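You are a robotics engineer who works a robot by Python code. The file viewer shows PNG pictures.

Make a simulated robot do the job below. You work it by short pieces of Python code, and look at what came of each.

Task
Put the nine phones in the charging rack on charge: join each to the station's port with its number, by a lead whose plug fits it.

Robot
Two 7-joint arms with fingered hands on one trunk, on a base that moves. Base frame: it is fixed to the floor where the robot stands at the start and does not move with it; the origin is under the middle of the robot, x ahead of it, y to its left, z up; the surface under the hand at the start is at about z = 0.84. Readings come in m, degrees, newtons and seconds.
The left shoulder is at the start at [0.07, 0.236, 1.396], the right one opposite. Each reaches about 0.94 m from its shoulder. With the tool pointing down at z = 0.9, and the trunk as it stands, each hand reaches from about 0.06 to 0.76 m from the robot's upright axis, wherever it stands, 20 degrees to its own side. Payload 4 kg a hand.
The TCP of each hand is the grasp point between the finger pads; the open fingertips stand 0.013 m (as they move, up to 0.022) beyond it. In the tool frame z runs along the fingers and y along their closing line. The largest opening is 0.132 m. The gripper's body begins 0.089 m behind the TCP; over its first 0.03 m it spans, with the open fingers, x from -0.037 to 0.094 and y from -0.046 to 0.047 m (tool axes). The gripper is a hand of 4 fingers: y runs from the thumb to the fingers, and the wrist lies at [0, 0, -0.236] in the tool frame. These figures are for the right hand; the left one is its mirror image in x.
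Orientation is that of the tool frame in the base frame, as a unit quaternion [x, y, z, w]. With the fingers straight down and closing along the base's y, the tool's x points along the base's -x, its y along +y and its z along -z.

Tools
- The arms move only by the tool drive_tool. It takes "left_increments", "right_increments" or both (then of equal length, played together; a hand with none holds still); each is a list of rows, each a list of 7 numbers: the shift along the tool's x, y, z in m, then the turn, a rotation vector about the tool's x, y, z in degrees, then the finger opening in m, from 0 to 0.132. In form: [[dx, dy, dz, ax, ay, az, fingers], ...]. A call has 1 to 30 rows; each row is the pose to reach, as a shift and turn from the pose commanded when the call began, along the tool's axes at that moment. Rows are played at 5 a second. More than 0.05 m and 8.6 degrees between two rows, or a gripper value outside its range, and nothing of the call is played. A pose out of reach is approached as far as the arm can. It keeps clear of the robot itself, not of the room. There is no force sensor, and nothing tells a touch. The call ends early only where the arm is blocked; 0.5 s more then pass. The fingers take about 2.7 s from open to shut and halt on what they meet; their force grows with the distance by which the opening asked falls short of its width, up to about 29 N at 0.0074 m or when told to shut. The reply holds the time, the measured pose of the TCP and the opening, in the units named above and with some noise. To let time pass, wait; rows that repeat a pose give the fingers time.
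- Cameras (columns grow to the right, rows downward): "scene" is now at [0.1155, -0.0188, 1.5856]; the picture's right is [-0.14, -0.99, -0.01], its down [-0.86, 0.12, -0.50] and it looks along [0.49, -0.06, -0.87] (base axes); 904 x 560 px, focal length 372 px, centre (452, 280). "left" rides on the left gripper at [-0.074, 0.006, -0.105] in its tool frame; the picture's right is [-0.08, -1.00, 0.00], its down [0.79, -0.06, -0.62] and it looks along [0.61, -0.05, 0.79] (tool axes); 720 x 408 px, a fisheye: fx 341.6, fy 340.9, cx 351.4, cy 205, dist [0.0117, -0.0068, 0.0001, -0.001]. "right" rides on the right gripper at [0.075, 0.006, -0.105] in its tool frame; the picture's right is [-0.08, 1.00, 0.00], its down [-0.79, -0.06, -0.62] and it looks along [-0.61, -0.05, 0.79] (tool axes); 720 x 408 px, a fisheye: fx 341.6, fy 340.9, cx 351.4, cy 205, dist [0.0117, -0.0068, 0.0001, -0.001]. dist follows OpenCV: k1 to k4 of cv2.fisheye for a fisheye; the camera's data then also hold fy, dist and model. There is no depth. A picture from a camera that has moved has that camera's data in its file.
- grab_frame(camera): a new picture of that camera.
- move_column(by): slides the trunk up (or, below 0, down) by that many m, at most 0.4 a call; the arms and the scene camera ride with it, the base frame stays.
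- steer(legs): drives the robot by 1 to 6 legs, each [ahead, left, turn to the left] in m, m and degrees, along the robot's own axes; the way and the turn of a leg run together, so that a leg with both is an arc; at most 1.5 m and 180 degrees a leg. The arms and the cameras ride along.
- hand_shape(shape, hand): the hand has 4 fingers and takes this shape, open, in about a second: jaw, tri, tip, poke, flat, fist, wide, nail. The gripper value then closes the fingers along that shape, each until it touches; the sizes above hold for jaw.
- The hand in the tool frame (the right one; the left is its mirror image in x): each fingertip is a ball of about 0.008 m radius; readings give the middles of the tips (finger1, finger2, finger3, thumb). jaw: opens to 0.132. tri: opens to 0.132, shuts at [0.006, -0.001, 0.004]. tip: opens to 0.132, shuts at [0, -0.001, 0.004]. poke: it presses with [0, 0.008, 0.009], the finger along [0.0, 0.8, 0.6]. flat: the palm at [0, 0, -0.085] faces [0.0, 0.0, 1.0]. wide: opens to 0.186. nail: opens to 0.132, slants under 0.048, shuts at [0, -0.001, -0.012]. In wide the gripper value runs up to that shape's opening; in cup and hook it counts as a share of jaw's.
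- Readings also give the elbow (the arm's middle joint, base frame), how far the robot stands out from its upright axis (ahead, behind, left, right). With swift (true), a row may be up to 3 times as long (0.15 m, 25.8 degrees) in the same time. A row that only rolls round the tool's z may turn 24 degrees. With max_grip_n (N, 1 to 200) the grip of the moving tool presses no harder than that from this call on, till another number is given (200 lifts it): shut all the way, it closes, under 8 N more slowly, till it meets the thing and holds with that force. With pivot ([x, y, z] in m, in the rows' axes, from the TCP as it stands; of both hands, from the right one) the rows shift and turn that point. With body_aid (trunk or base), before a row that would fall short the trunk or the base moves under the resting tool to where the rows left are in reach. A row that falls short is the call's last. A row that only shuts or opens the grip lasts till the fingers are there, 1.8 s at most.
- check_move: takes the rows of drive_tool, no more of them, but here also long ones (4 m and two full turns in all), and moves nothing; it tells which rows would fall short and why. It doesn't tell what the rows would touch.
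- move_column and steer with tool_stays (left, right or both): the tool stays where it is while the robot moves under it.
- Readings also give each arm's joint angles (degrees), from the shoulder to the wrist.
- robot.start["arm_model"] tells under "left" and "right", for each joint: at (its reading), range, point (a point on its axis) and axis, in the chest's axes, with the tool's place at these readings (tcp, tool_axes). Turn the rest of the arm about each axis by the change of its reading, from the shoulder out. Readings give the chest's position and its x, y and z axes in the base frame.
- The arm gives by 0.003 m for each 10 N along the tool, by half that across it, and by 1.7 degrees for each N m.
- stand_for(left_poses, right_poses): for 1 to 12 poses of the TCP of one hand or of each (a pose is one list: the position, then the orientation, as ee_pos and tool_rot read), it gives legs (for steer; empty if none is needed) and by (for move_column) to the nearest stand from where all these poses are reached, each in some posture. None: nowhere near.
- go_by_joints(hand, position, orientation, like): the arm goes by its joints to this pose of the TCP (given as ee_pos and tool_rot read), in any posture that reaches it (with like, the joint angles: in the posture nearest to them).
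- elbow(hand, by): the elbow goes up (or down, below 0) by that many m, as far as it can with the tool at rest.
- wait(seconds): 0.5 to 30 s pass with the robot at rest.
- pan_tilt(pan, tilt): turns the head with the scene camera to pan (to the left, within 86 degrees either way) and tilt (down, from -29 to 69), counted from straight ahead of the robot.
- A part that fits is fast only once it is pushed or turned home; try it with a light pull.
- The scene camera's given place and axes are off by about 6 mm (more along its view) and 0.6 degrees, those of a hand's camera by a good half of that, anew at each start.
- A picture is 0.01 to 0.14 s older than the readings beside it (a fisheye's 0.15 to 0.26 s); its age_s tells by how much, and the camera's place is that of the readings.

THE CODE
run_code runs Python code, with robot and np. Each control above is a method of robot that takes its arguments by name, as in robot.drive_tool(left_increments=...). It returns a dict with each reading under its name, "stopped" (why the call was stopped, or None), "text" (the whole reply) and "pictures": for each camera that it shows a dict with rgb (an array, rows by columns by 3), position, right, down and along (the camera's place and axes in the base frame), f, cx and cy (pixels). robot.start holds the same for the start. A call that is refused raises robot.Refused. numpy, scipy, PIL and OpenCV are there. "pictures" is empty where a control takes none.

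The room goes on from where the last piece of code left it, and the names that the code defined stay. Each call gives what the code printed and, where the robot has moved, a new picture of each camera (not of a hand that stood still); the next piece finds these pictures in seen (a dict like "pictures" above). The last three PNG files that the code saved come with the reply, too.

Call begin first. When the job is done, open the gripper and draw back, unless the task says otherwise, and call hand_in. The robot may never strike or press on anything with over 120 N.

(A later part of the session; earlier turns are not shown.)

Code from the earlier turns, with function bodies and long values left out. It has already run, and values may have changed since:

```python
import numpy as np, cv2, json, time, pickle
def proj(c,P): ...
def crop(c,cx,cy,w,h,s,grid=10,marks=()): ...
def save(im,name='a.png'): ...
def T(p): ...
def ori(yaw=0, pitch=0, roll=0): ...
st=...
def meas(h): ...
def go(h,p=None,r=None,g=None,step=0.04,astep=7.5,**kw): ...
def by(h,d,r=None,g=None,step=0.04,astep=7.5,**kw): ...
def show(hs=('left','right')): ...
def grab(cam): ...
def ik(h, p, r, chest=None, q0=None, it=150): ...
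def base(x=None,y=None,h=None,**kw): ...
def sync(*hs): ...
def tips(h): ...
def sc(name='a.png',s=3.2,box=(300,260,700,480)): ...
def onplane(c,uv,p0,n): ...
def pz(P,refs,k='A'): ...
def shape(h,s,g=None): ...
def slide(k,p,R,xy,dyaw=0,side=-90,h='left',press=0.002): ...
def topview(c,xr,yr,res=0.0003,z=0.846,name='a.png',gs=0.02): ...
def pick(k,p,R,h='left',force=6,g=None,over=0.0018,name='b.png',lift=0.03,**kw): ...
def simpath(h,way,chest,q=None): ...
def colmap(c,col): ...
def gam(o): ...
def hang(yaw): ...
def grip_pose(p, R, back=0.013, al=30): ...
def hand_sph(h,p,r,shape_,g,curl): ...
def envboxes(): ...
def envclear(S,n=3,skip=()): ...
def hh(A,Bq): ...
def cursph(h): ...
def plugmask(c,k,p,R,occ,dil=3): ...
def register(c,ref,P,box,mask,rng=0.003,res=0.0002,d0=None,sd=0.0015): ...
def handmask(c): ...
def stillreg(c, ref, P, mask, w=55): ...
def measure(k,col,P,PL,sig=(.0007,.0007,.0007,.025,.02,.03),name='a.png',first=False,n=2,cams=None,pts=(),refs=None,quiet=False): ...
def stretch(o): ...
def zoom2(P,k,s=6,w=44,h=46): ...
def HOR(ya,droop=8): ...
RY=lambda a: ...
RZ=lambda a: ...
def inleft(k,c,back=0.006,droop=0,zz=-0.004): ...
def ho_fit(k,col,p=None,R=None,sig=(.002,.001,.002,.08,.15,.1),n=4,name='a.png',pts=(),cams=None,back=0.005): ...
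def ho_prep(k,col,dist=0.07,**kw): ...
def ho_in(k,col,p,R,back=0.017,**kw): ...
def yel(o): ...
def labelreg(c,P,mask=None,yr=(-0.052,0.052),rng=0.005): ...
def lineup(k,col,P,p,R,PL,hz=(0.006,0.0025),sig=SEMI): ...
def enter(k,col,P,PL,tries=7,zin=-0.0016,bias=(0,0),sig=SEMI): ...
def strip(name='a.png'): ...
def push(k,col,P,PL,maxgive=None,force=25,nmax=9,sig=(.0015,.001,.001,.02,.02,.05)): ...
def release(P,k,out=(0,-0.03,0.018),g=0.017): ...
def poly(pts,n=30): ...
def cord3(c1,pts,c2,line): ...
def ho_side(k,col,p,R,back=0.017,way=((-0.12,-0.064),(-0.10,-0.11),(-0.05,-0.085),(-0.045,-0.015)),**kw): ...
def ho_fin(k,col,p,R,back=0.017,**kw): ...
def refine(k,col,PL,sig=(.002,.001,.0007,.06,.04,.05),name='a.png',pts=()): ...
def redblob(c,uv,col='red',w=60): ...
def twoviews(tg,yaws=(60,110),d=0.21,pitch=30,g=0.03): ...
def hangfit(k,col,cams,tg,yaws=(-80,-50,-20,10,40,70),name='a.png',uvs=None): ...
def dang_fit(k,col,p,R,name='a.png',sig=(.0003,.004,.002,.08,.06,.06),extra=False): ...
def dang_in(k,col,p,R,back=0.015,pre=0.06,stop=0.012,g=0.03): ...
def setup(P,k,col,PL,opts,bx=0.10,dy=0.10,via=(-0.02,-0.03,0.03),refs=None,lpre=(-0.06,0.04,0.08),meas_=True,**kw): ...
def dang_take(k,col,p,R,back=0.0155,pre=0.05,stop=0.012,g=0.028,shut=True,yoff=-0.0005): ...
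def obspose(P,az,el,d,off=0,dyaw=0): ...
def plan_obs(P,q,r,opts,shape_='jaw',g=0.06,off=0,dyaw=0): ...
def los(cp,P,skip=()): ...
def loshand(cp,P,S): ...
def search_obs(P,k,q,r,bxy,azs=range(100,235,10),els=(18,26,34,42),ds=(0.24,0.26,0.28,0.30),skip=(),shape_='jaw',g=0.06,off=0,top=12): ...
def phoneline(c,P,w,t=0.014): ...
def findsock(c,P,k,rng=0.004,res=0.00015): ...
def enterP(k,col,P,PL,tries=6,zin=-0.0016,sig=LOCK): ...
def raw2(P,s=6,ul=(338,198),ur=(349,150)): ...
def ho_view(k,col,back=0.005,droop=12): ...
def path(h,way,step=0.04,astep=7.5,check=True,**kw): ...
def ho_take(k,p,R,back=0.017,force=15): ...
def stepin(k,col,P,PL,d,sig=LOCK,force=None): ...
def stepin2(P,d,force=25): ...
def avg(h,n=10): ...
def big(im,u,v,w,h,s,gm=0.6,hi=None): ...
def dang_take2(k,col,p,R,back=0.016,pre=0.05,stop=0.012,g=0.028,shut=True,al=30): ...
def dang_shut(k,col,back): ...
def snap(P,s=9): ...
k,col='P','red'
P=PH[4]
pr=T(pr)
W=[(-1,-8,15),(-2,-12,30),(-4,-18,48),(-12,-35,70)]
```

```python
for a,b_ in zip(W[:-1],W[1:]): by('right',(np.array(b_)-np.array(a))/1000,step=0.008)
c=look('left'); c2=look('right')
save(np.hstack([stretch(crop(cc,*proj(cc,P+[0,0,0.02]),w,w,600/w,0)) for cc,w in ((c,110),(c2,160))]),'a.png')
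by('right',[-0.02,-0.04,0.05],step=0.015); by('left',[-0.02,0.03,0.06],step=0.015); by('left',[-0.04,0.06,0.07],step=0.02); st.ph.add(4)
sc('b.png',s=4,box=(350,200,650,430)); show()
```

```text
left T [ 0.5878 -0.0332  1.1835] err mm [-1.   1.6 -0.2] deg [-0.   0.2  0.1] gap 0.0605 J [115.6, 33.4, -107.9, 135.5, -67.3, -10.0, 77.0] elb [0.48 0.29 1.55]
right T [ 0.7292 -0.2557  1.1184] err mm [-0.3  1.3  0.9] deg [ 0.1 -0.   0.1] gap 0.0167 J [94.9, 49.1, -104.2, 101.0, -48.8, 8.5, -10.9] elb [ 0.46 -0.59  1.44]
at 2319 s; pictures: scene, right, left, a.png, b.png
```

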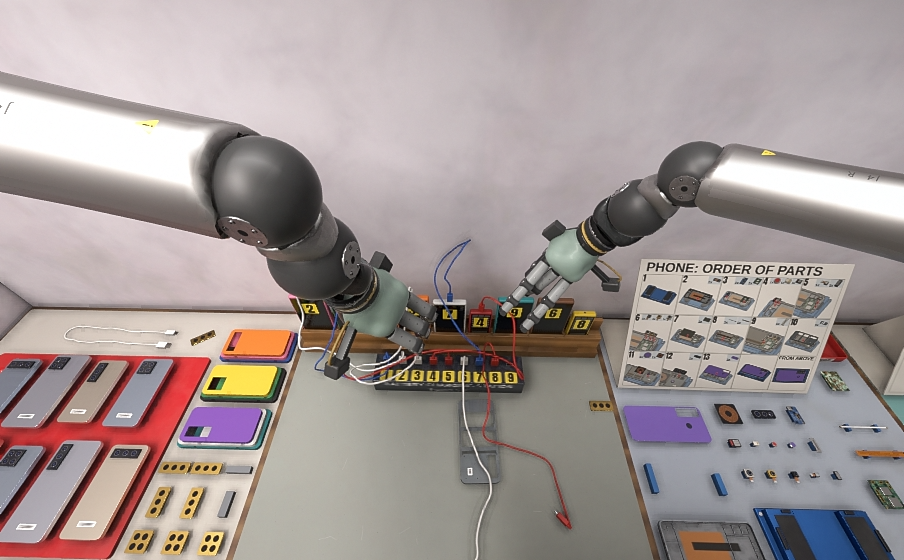

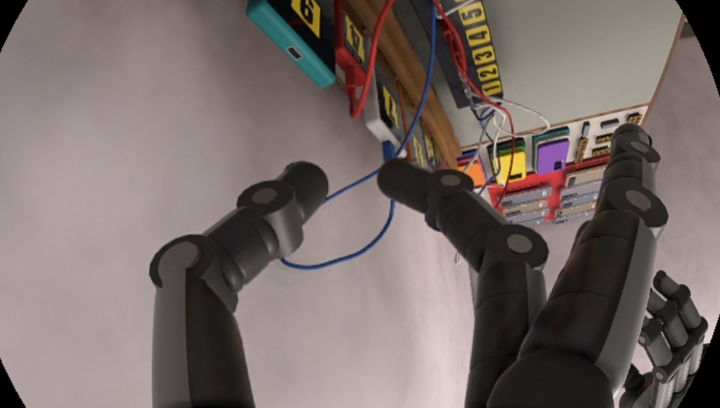

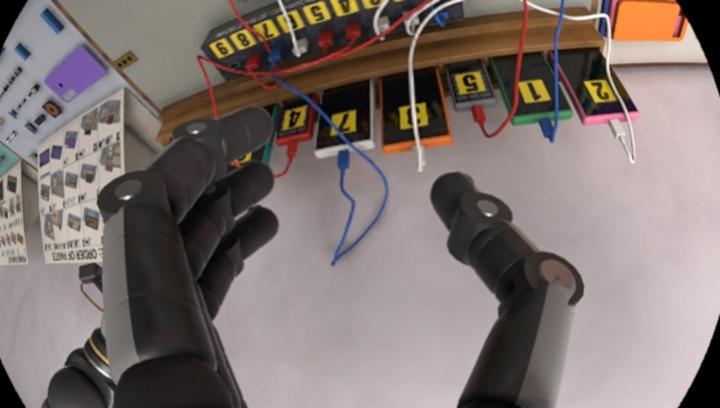

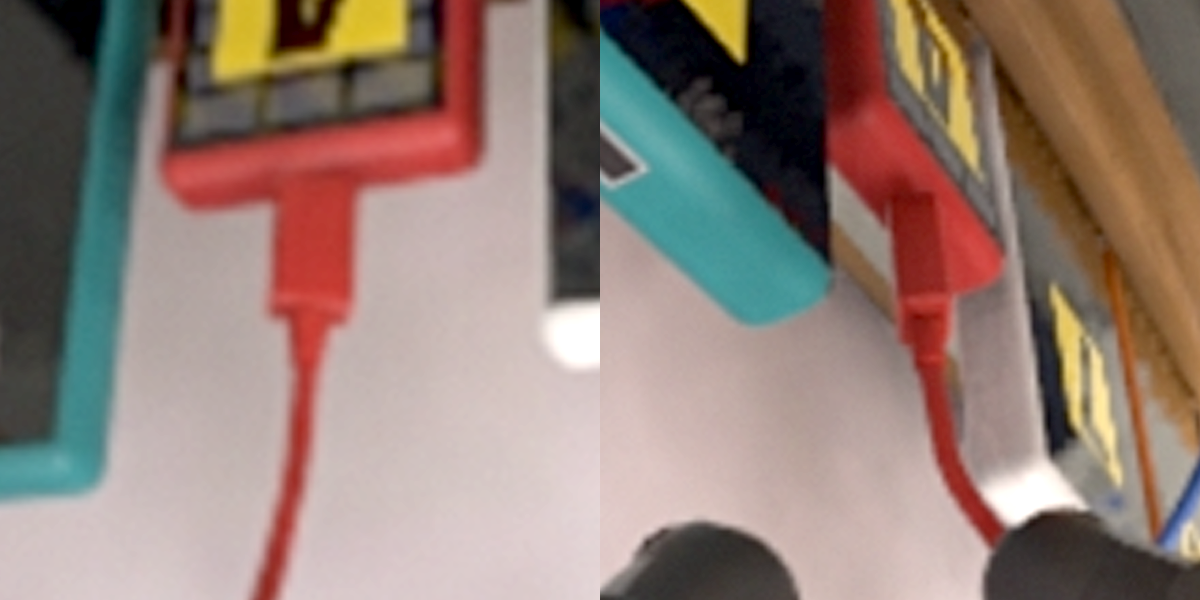

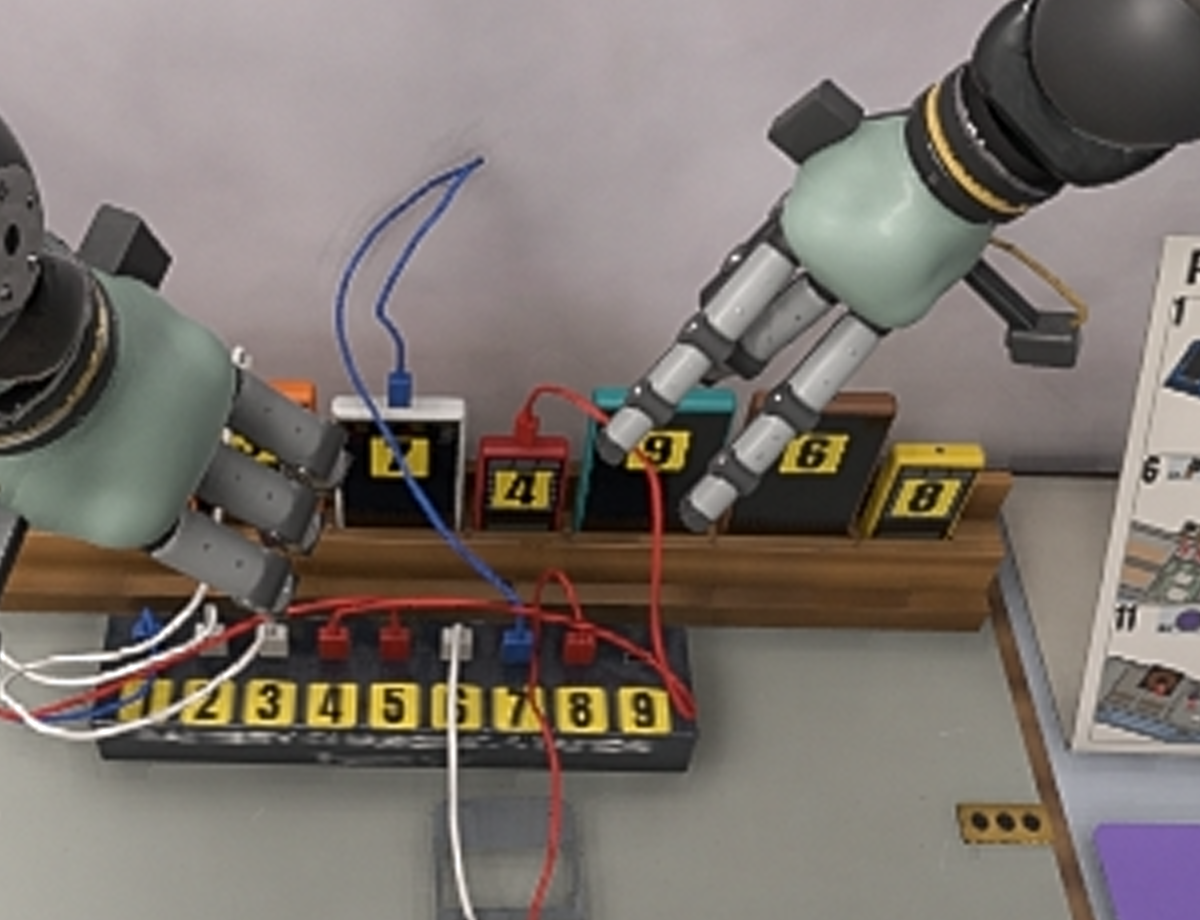

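```python
sync()
go('right',[0.62,-0.36,1.13],ori(75,15),step=0.025)
go('left',[0.55,-0.08,1.15],ori(150,-15),step=0.025)
cR=look('right'); cL=look('left'); cS=grab('scene')
G=np.array([0.67,-0.2,0.95])
save(np.hstack([crop(cc,*proj(cc,G),w,w,640/w,20) for cc,w in ((cS,150),(cL,260))]),'a.png')
save(crop(cR,*proj(cR,G),400,300,2.5,20),'b.png')
```

```text
at 2322 s; pictures: scene, right, left, a.png, b.png
```

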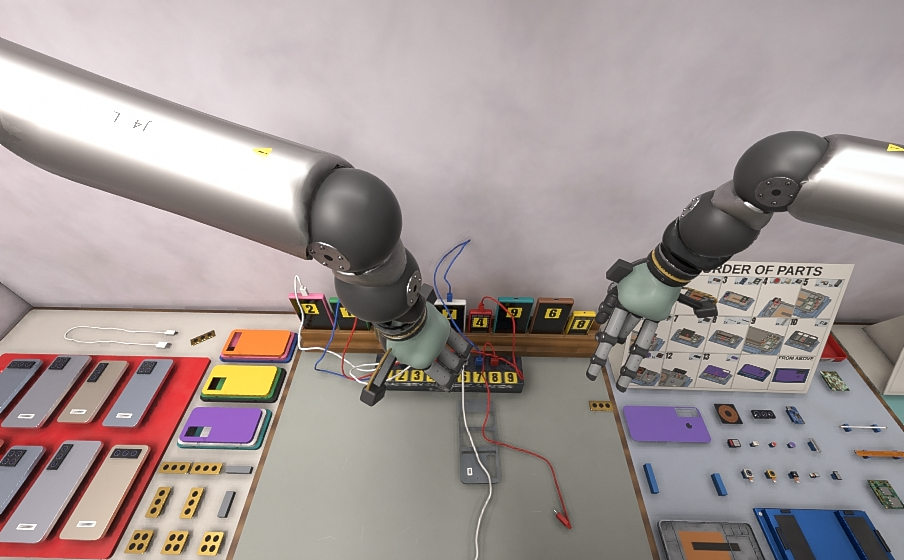

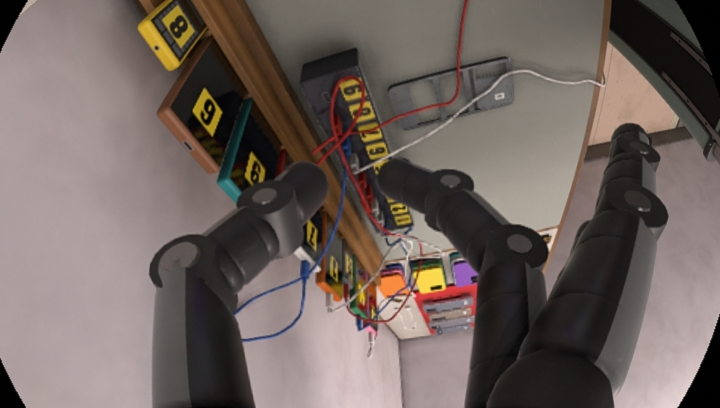

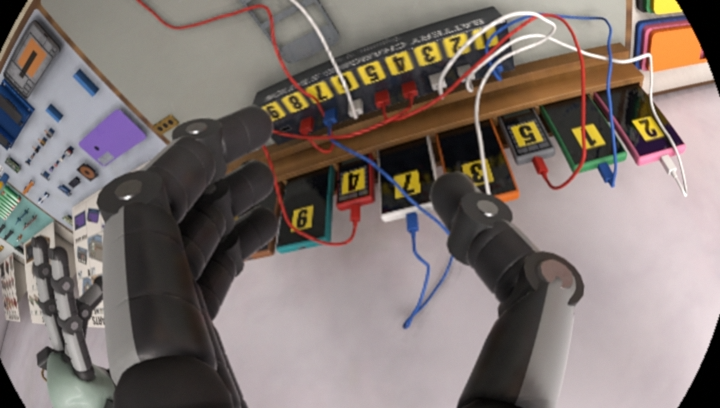

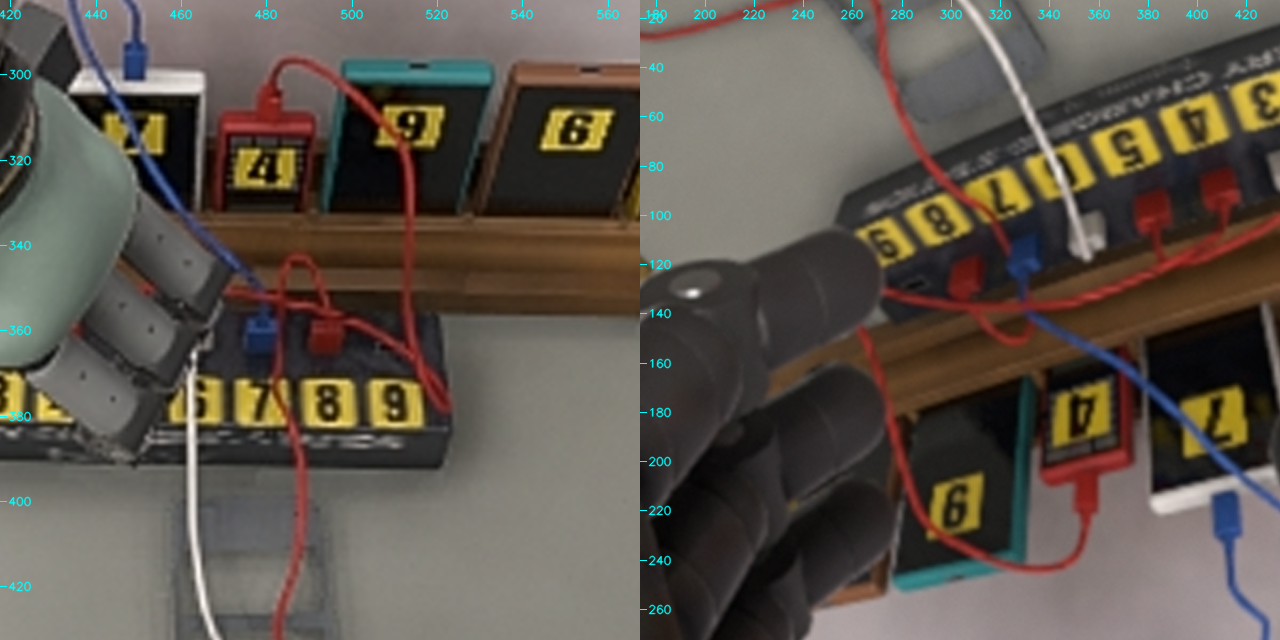

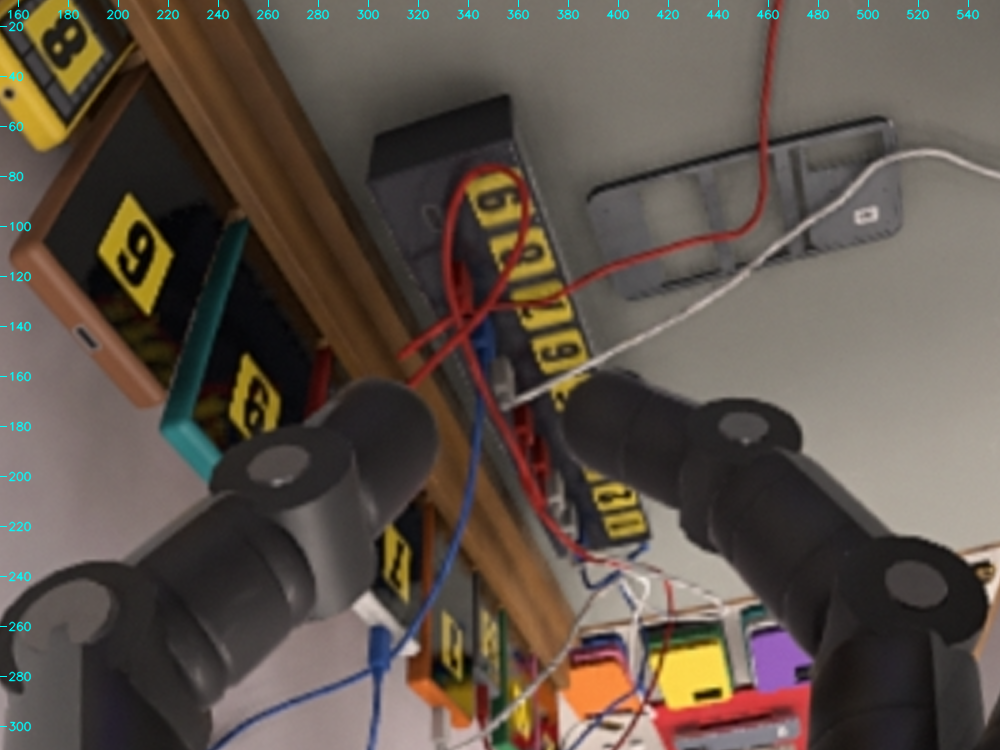

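```python
Xa=cord3(cS,[(470,351),(490,355),(505,360),(515,368)],cR,[(365,205),(350,175),(338,145),(332,115),(335,90),(345,78)]); print(Xa)
Xb=cord3(cS,[(522,378),(517,368),(513,350),(513,335)],cR,[(345,78),(358,80),(363,95),(357,120),(342,140),(318,162)]); print(Xb)
Xc=cord3(cL,[(370,130),(340,137),(305,137),(275,132)],cR,[(380,228),(365,205),(350,175),(338,145),(332,115),(335,90),(345,78)]); print(Xc)
Xd=cord3(cL,[(264,147),(272,175),(280,205)],cR,[(358,80),(363,95),(357,120),(342,140),(318,162),(290,185)]); print(Xd)
Xe=cord3(cL,[(264,147),(272,175),(280,205),(295,230),(325,243),(347,240)],cS,[(522,378),(514,360),(513,340),(513,320),(503,304),(488,297),(481,302)]); print(Xe)
```

```text
[[ 0.6763 -0.1522  0.9665]
 [ 0.6826 -0.196   0.9395]
 [ 0.6806 -0.2296  0.9218]
 [ 0.6721 -0.2527  0.9022]]
[[ 0.6379 -0.2608  0.9228]
 [ 0.6484 -0.2486  0.946 ]
 [ 0.6766 -0.2406  0.9695]
 [ 0.6954 -0.2415  0.9875]]
[[ 0.6806 -0.1234  0.9552]
 [ 0.6828 -0.1605  0.9466]
 [ 0.6852 -0.2114  0.9191]
 [ 0.6726 -0.2515  0.902 ]]
[[ 0.6546 -0.245   0.95  ]
 [ 0.6773 -0.2444  0.9758]
 [ 0.7033 -0.247   1.0004]]
[[ 0.6563 -0.247   0.9473]
 [ 0.6723 -0.2396  0.9816]
 [ 0.6915 -0.2372  1.0111]
 [ 0.7194 -0.2334  1.0284]
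 [ 0.7517 -0.2123  1.0331]
 [ 0.773  -0.1949  1.0216]]
at 2322 s; pictures: none, as the robot has not moved
```

```python
sync()
go('right',[0.52,-0.50,1.16],ori(80,20),step=0.03)
by('left',[0,0,0.03]); shape('left','tip',0.045)
print(base(0.10,-0.20,0,tool_stays='left')); sync()
G=np.array([0.662,-0.243,0.942]); rg=ori(180,0)
print(envclear(hand_sph('left',G,rg,'tip',0.045,None),3), ik('left',G,rg,it=60)[1:])
go('left',G+[-0.02,0,0.13],rg,step=0.025); c=look('left'); show()
```

```text
[ 0.0965 -0.1988 -0.4   ]
[(13, 'plug8'), (24, 'plug7'), (35, 'ph9')] (0.0, 15)
left T [ 0.6424 -0.2441  1.0712] err mm [ 0.4 -1.1 -0.8] deg [-0.1 -0.2 -0.2] gap 0.0446 J [98.3, -0.6, -111.8, 76.4, -70.3, 12.8, 77.8] elb [0.51 0.   1.47]
right T [ 0.4844 -0.5848  1.1539] err mm [-0.9  1.  -0.7] deg [ 0.2 -0.1 -0.1] gap 0.0167 J [111.2, 90.7, -106.2, 121.0, -81.2, 17.4, -47.5] elb [ 0.19 -0.78  1.43]
at 2334 s; pictures: scene, right, left
```

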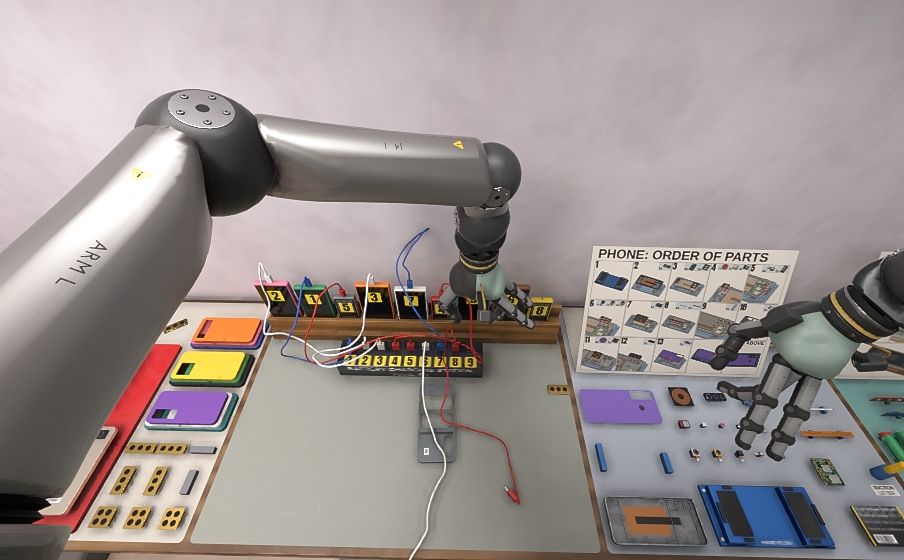

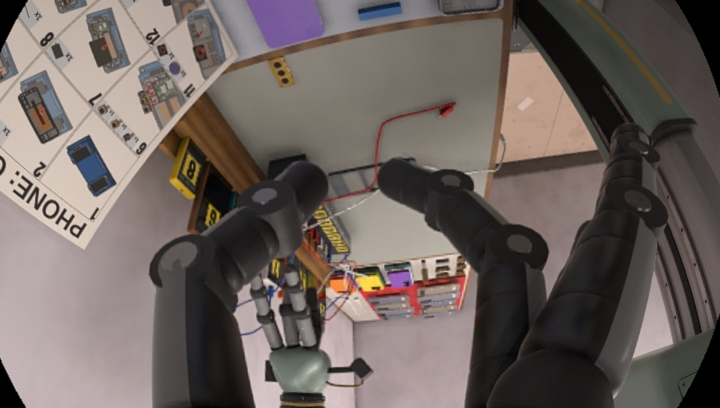

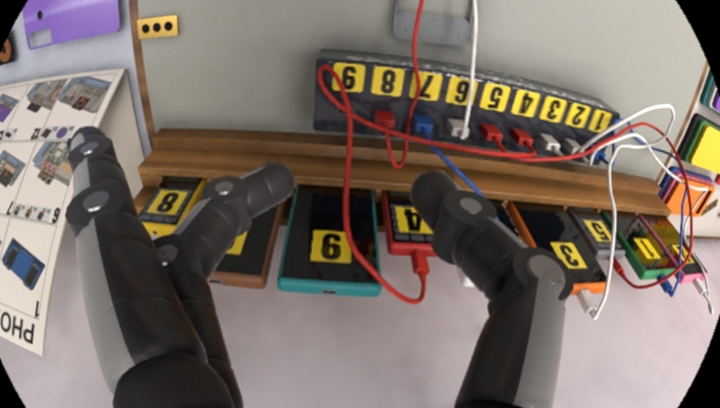

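```python
save(stretch(crop(c,400,115,200,130,5,20)),'b.png')
go('left',G+[-0.004,0,0.04],rg,step=0.015); go('left',G+[0,0,0.0],rg,step=0.01); c=look('left'); show()
```

```text
left T [ 0.6619 -0.242   0.9408] err mm [-0.1  1.  -1.2] deg [-0.1 -0.2 -0.2] gap 0.0446 J [85.1, -7.1, -121.4, 58.8, -60.5, 10.8, 70.2] elb [ 0.51 -0.03  1.39]
right T [ 0.4845 -0.5849  1.1538] err mm [-0.8  0.9 -0.8] deg [ 0.2 -0.1 -0.1] gap 0.0167 J [113.8, 90.8, -108.6, 121.0, -81.3, 17.4, -47.5] elb [ 0.19 -0.79  1.43]
at 2339 s; pictures: scene, left, b.png
```

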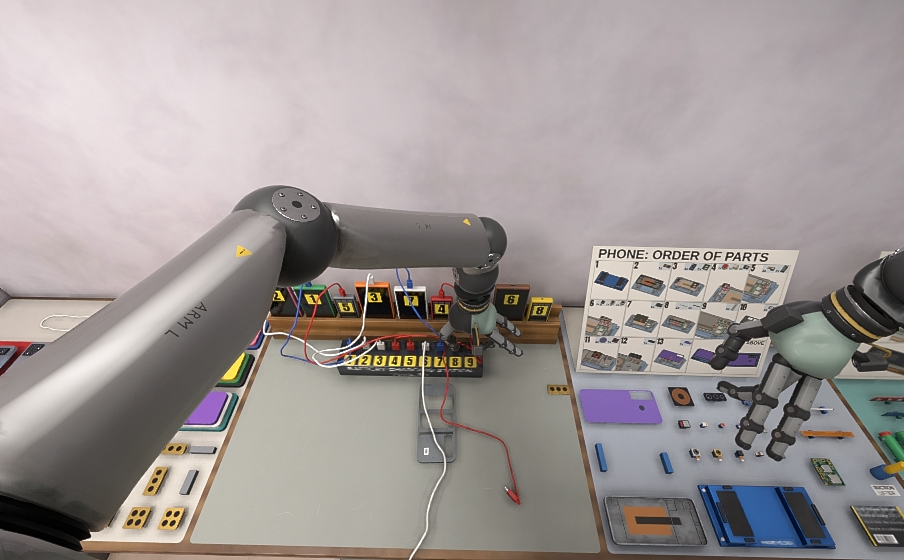

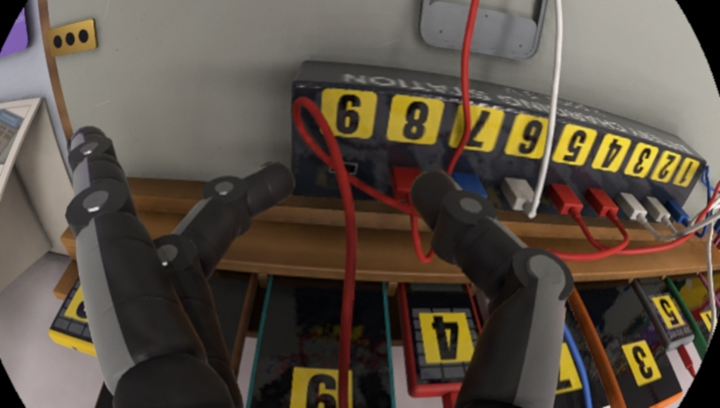

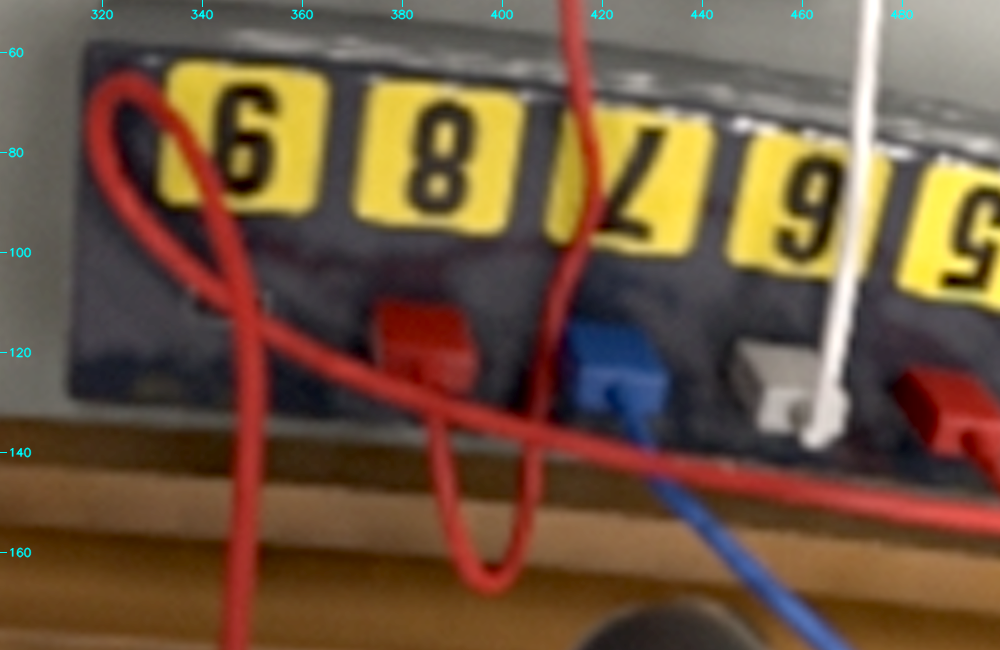

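```python
go('left',g=0.0,max_grip_n=5); print(tips('left'))
path('left',[([0.655,-0.24,0.985],rg,None),([0.62,-0.21,1.01],rg,None)],step=0.012); c=look('left'); sc('a.png',s=4,box=(320,240,620,450))
```

```text
(0.0, [[-23, 98, -10], [0, 5, 5], [23, 99, -10], [0, -8, 4]])
at 2344 s; pictures: scene, left, a.png
```

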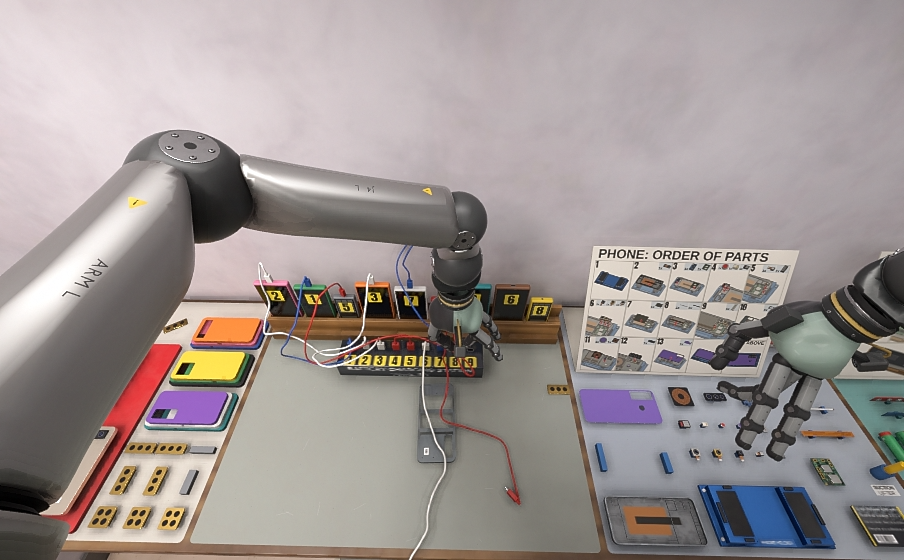

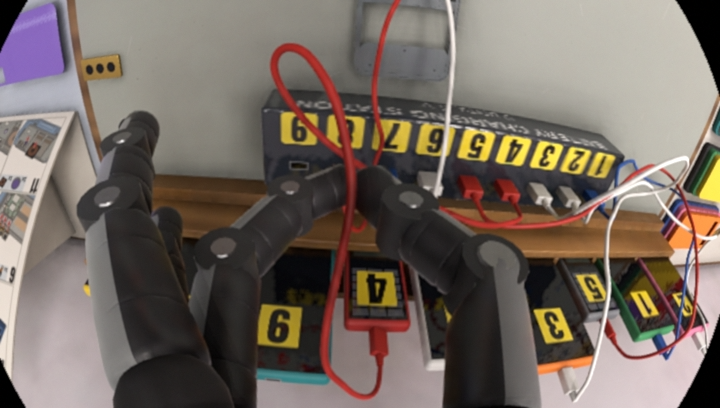

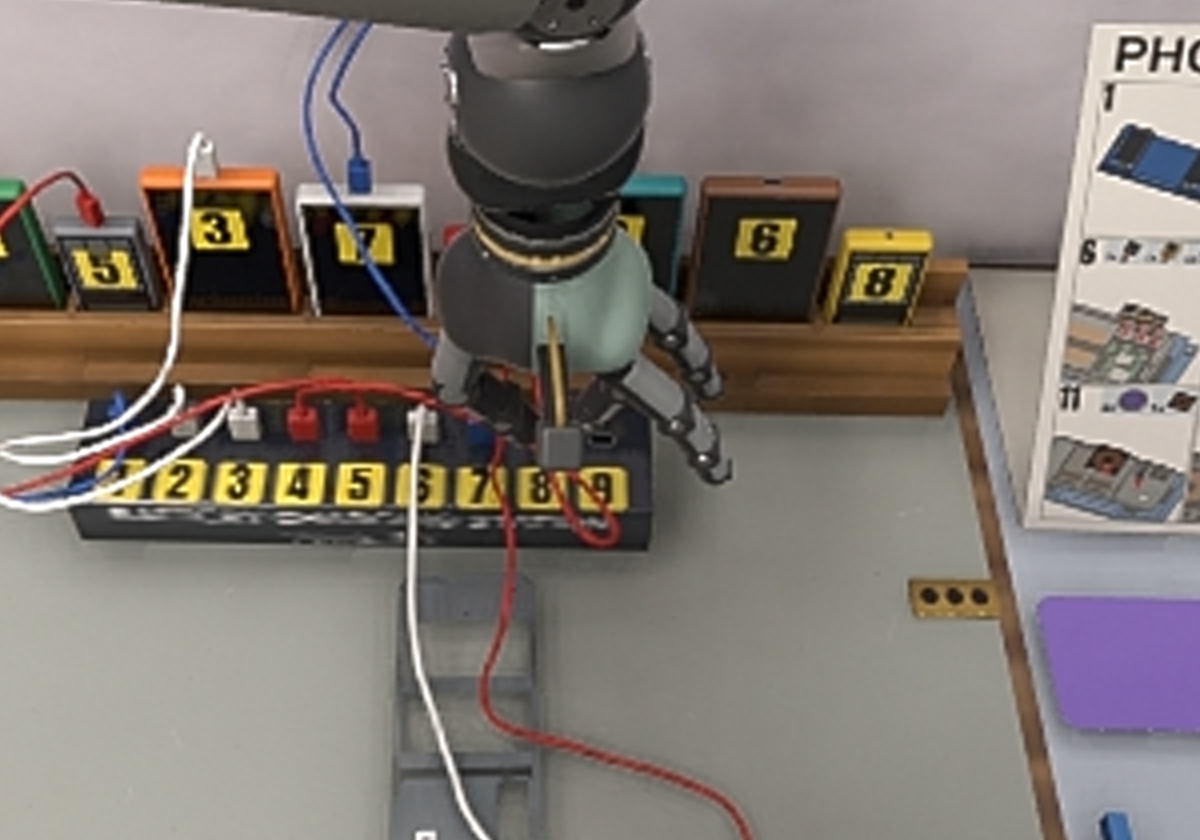

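```python
path('left',[([0.585,-0.15,1.02],ori(170,0),None),([0.565,-0.08,1.02],ori(155,0),None)],step=0.012); c=look('left'); sc('a.png',s=4,box=(280,240,580,450))
```

```text
at 2347 s; pictures: scene, left, a.png
```

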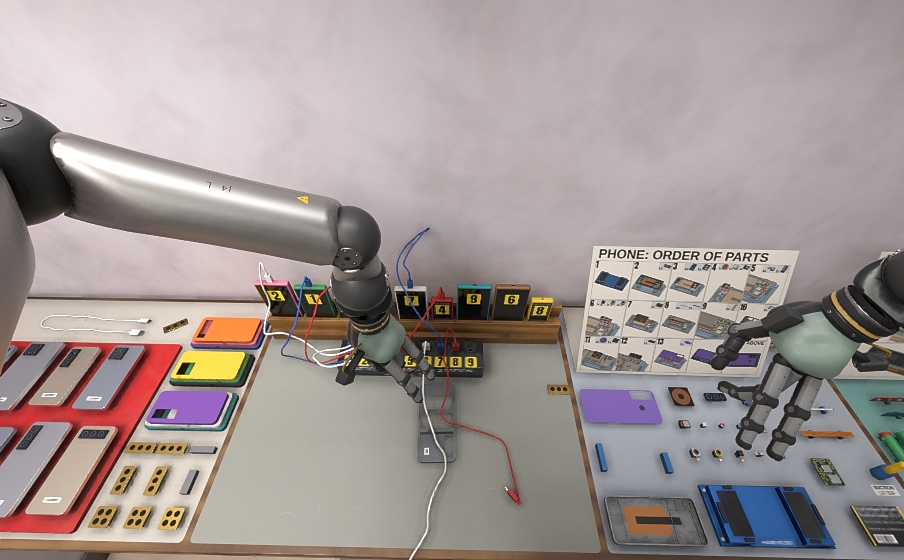

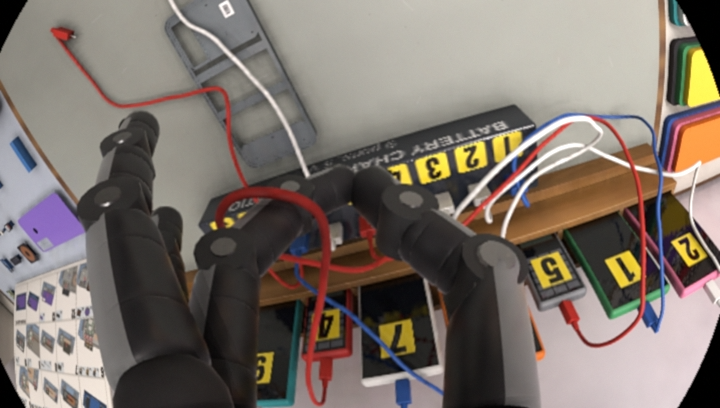

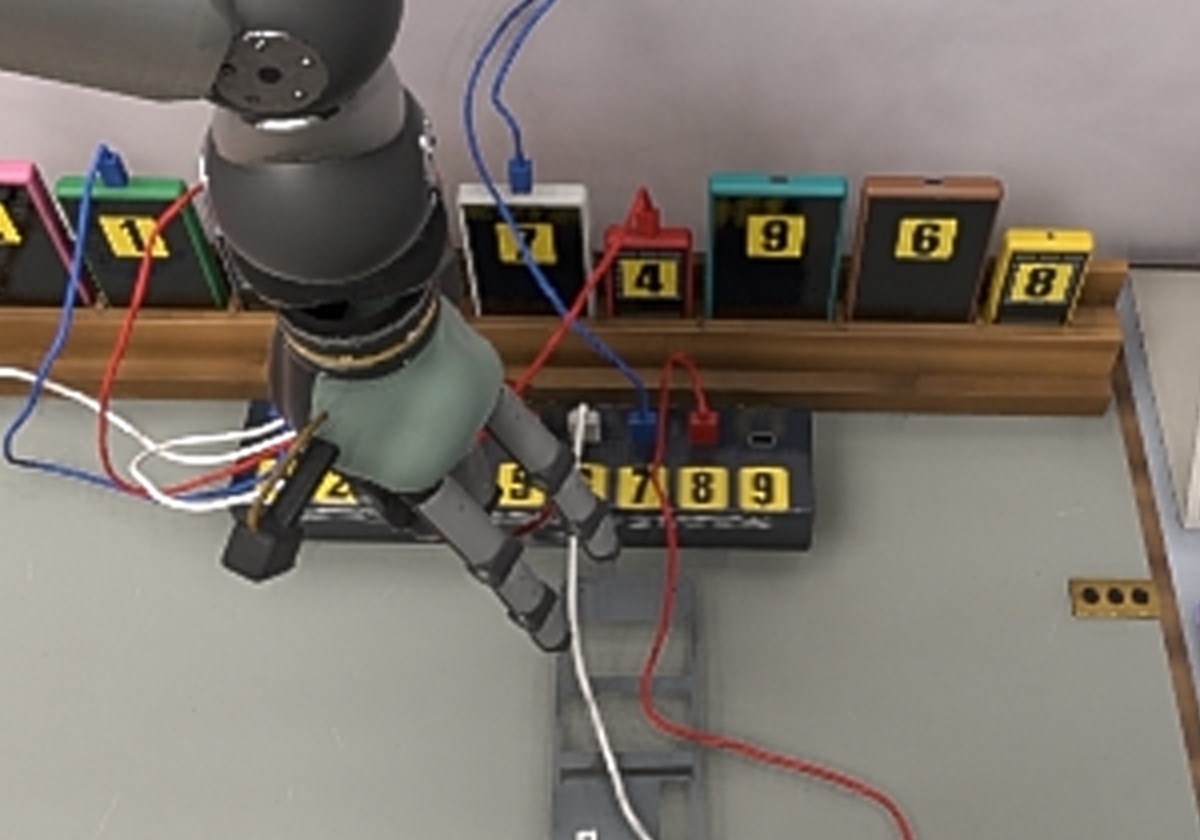

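```python
path('left',[([0.585,-0.03,1.0],ori(140,0),None),([0.60,-0.01,0.975],ori(130,0),None)],step=0.012); c=look('left')
go('left',g=0.07); c1=look('left')
by('left',[0.0,0.0,0.05],step=0.012); c2=look('left')
save(np.vstack([c['rgb'],c1['rgb']]),'b.png'); sc('a.png',s=4,box=(280,240,580,450))
```

```text
at 2354 s; pictures: scene, left, b.png, a.png
```

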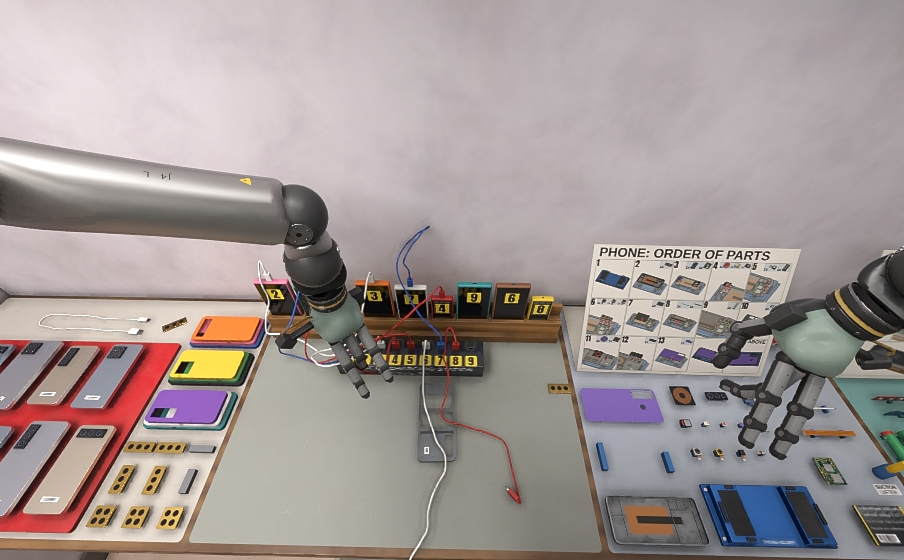

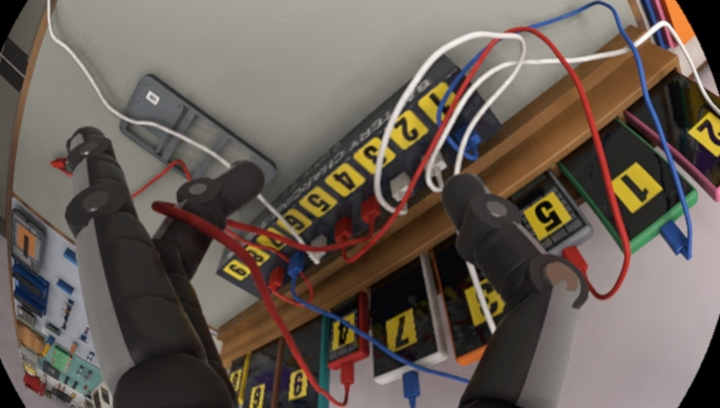

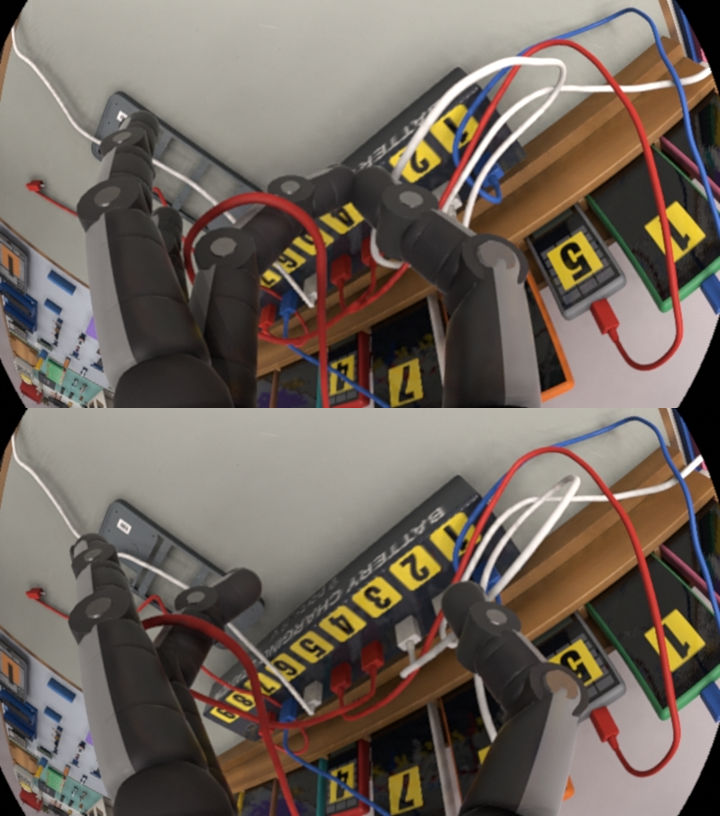

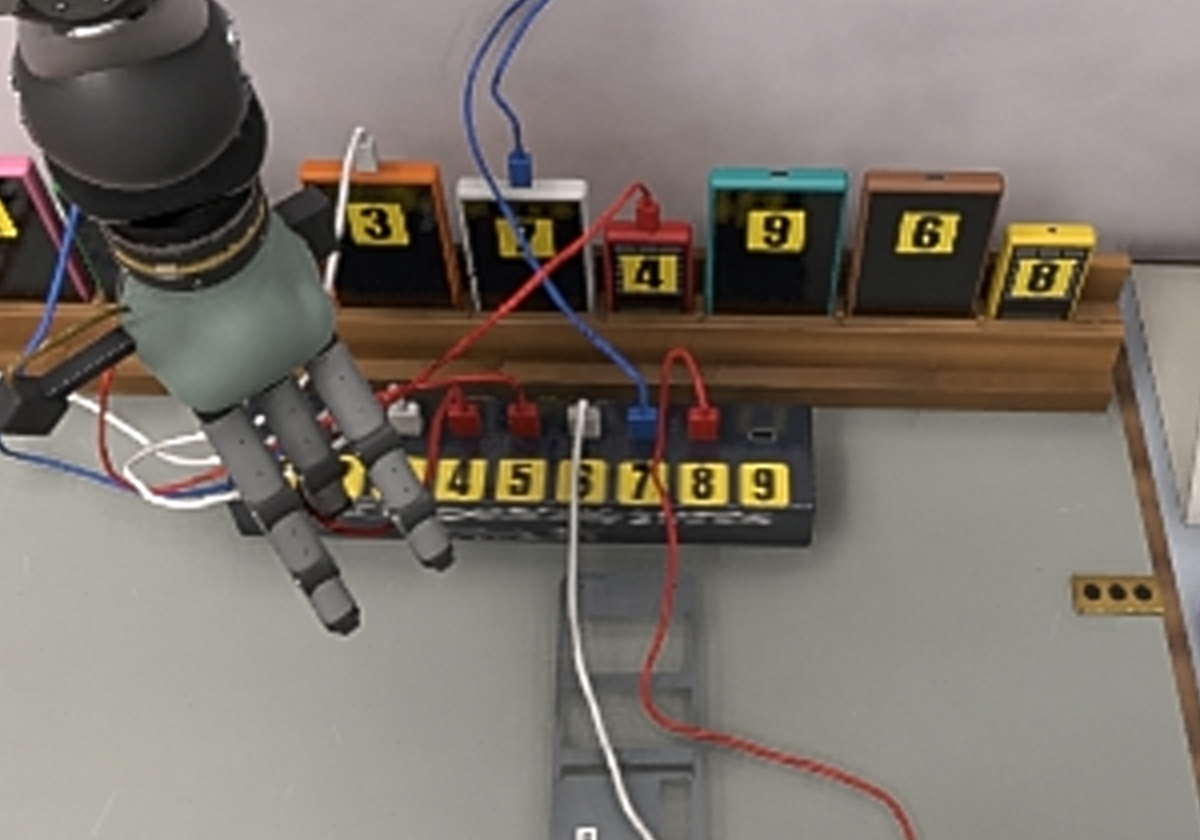

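```python
by('left',[0.015,0.0,0.0],g=0.125); c1=look('left')
by('left',[0.0,-0.015,0.04],step=0.012); c2=look('left')
by('left',[0.0,-0.01,0.04],step=0.012); c3=look('left')
save(np.vstack([c1['rgb'],c2['rgb']]),'b.png'); sc('a.png',s=4,box=(280,240,580,450))
```

```text
at 2359 s; pictures: scene, left, b.png, a.png
```

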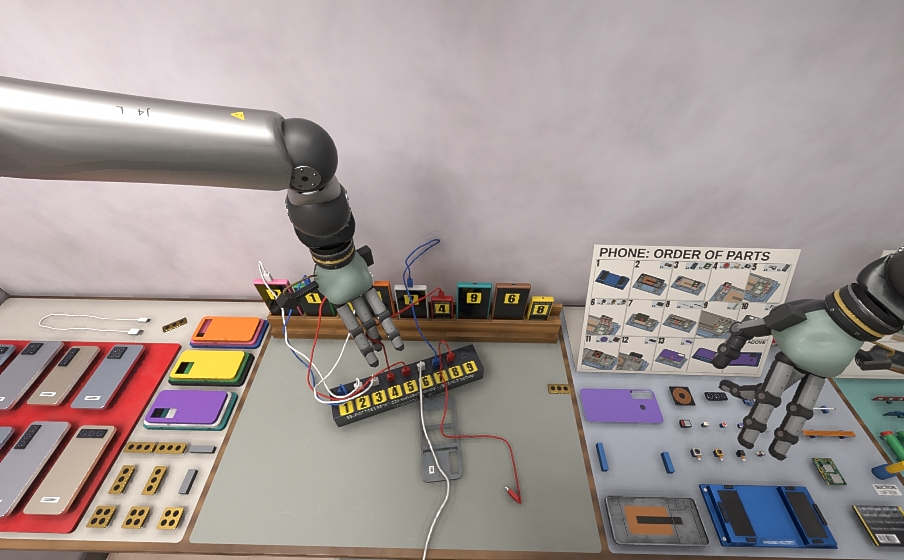

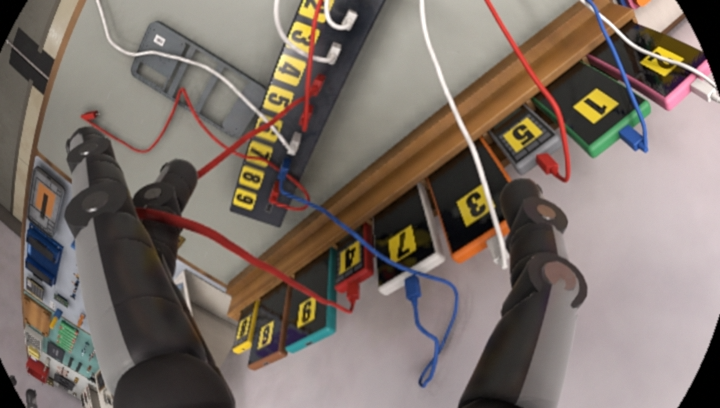

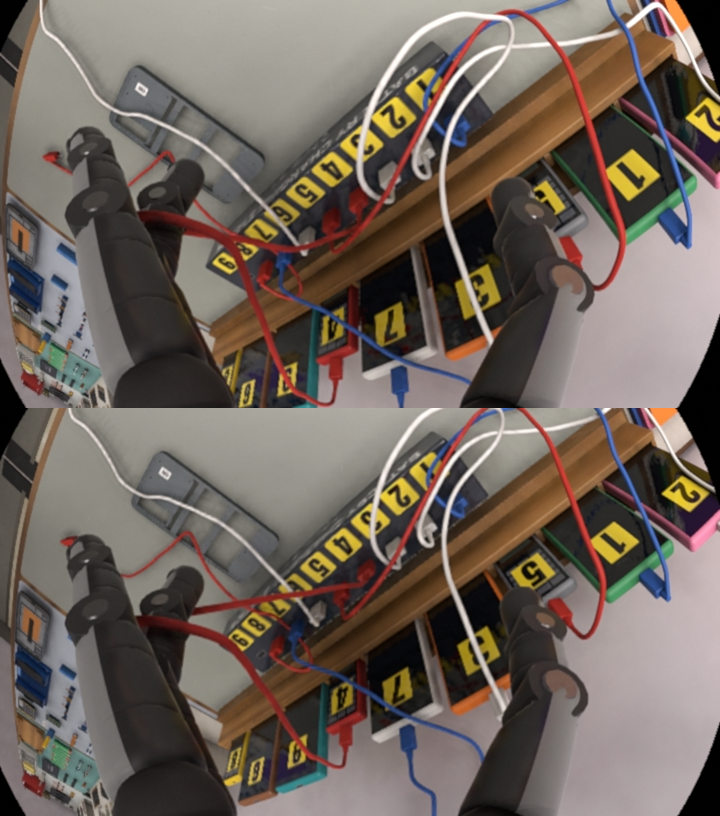

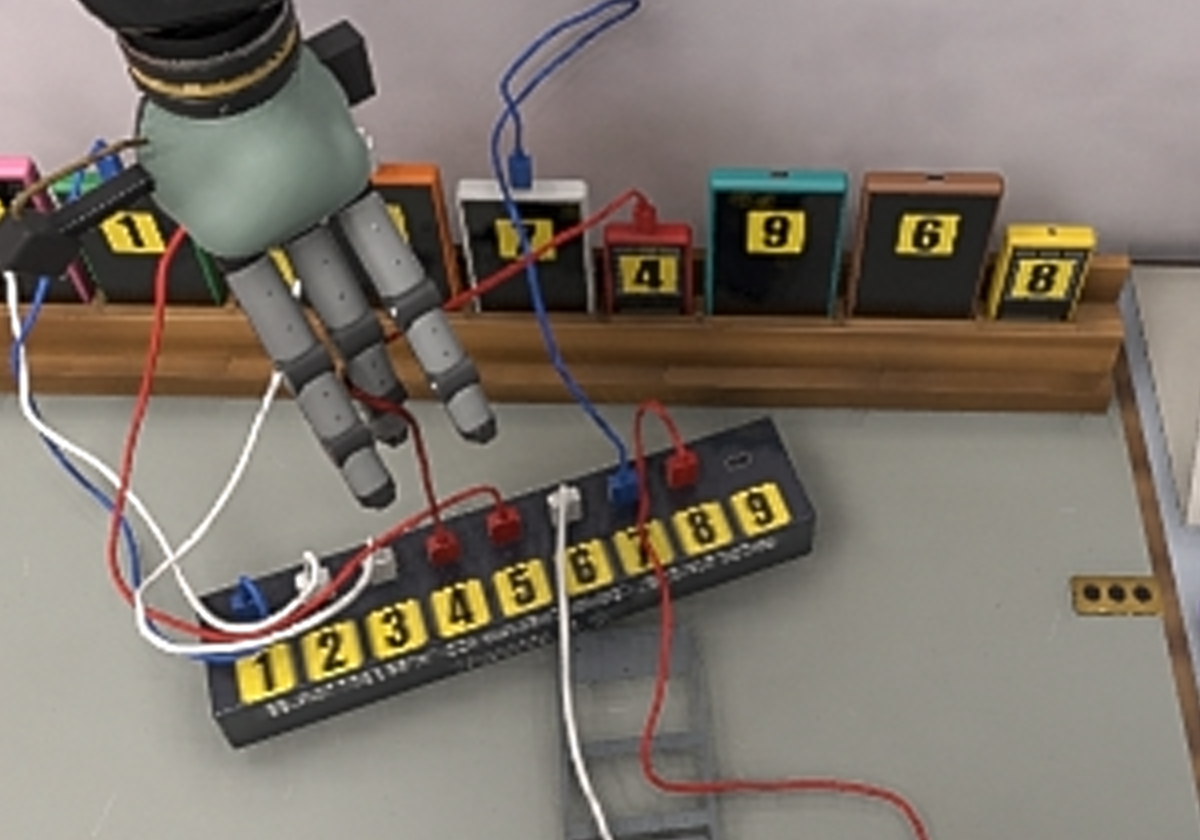

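```python
by('left',[0.005,-0.005,-0.06],step=0.012); c=look('left'); cS=sc('a.png',s=4,box=(280,270,580,500)); show(); print(tips('left'))
save(stretch(crop(c,200,220,260,200,4,20)),'b.png')
```

```text
left T [ 0.6209 -0.0396  1.0451] err mm [0.9 0.4 0.1] deg [0. 0. 0.] gap 0.1251 J [103.7, 28.5, -122.4, 101.1, -62.5, 6.9, 21.1] elb [0.48 0.18 1.49]
right T [ 0.4845 -0.5849  1.1538] err mm [-0.8  0.9 -0.8] deg [ 0.2 -0.1 -0.1] gap 0.0167 J [114.2, 90.8, -108.4, 120.8, -81.9, 17.8, -47.6] elb [ 0.19 -0.78  1.43]
(0.1251, [[-23, 102, -10], [0, 71, 5], [23, 102, -12], [0, -71, 4]])
at 2362 s; pictures: scene, left, a.png, b.png
```

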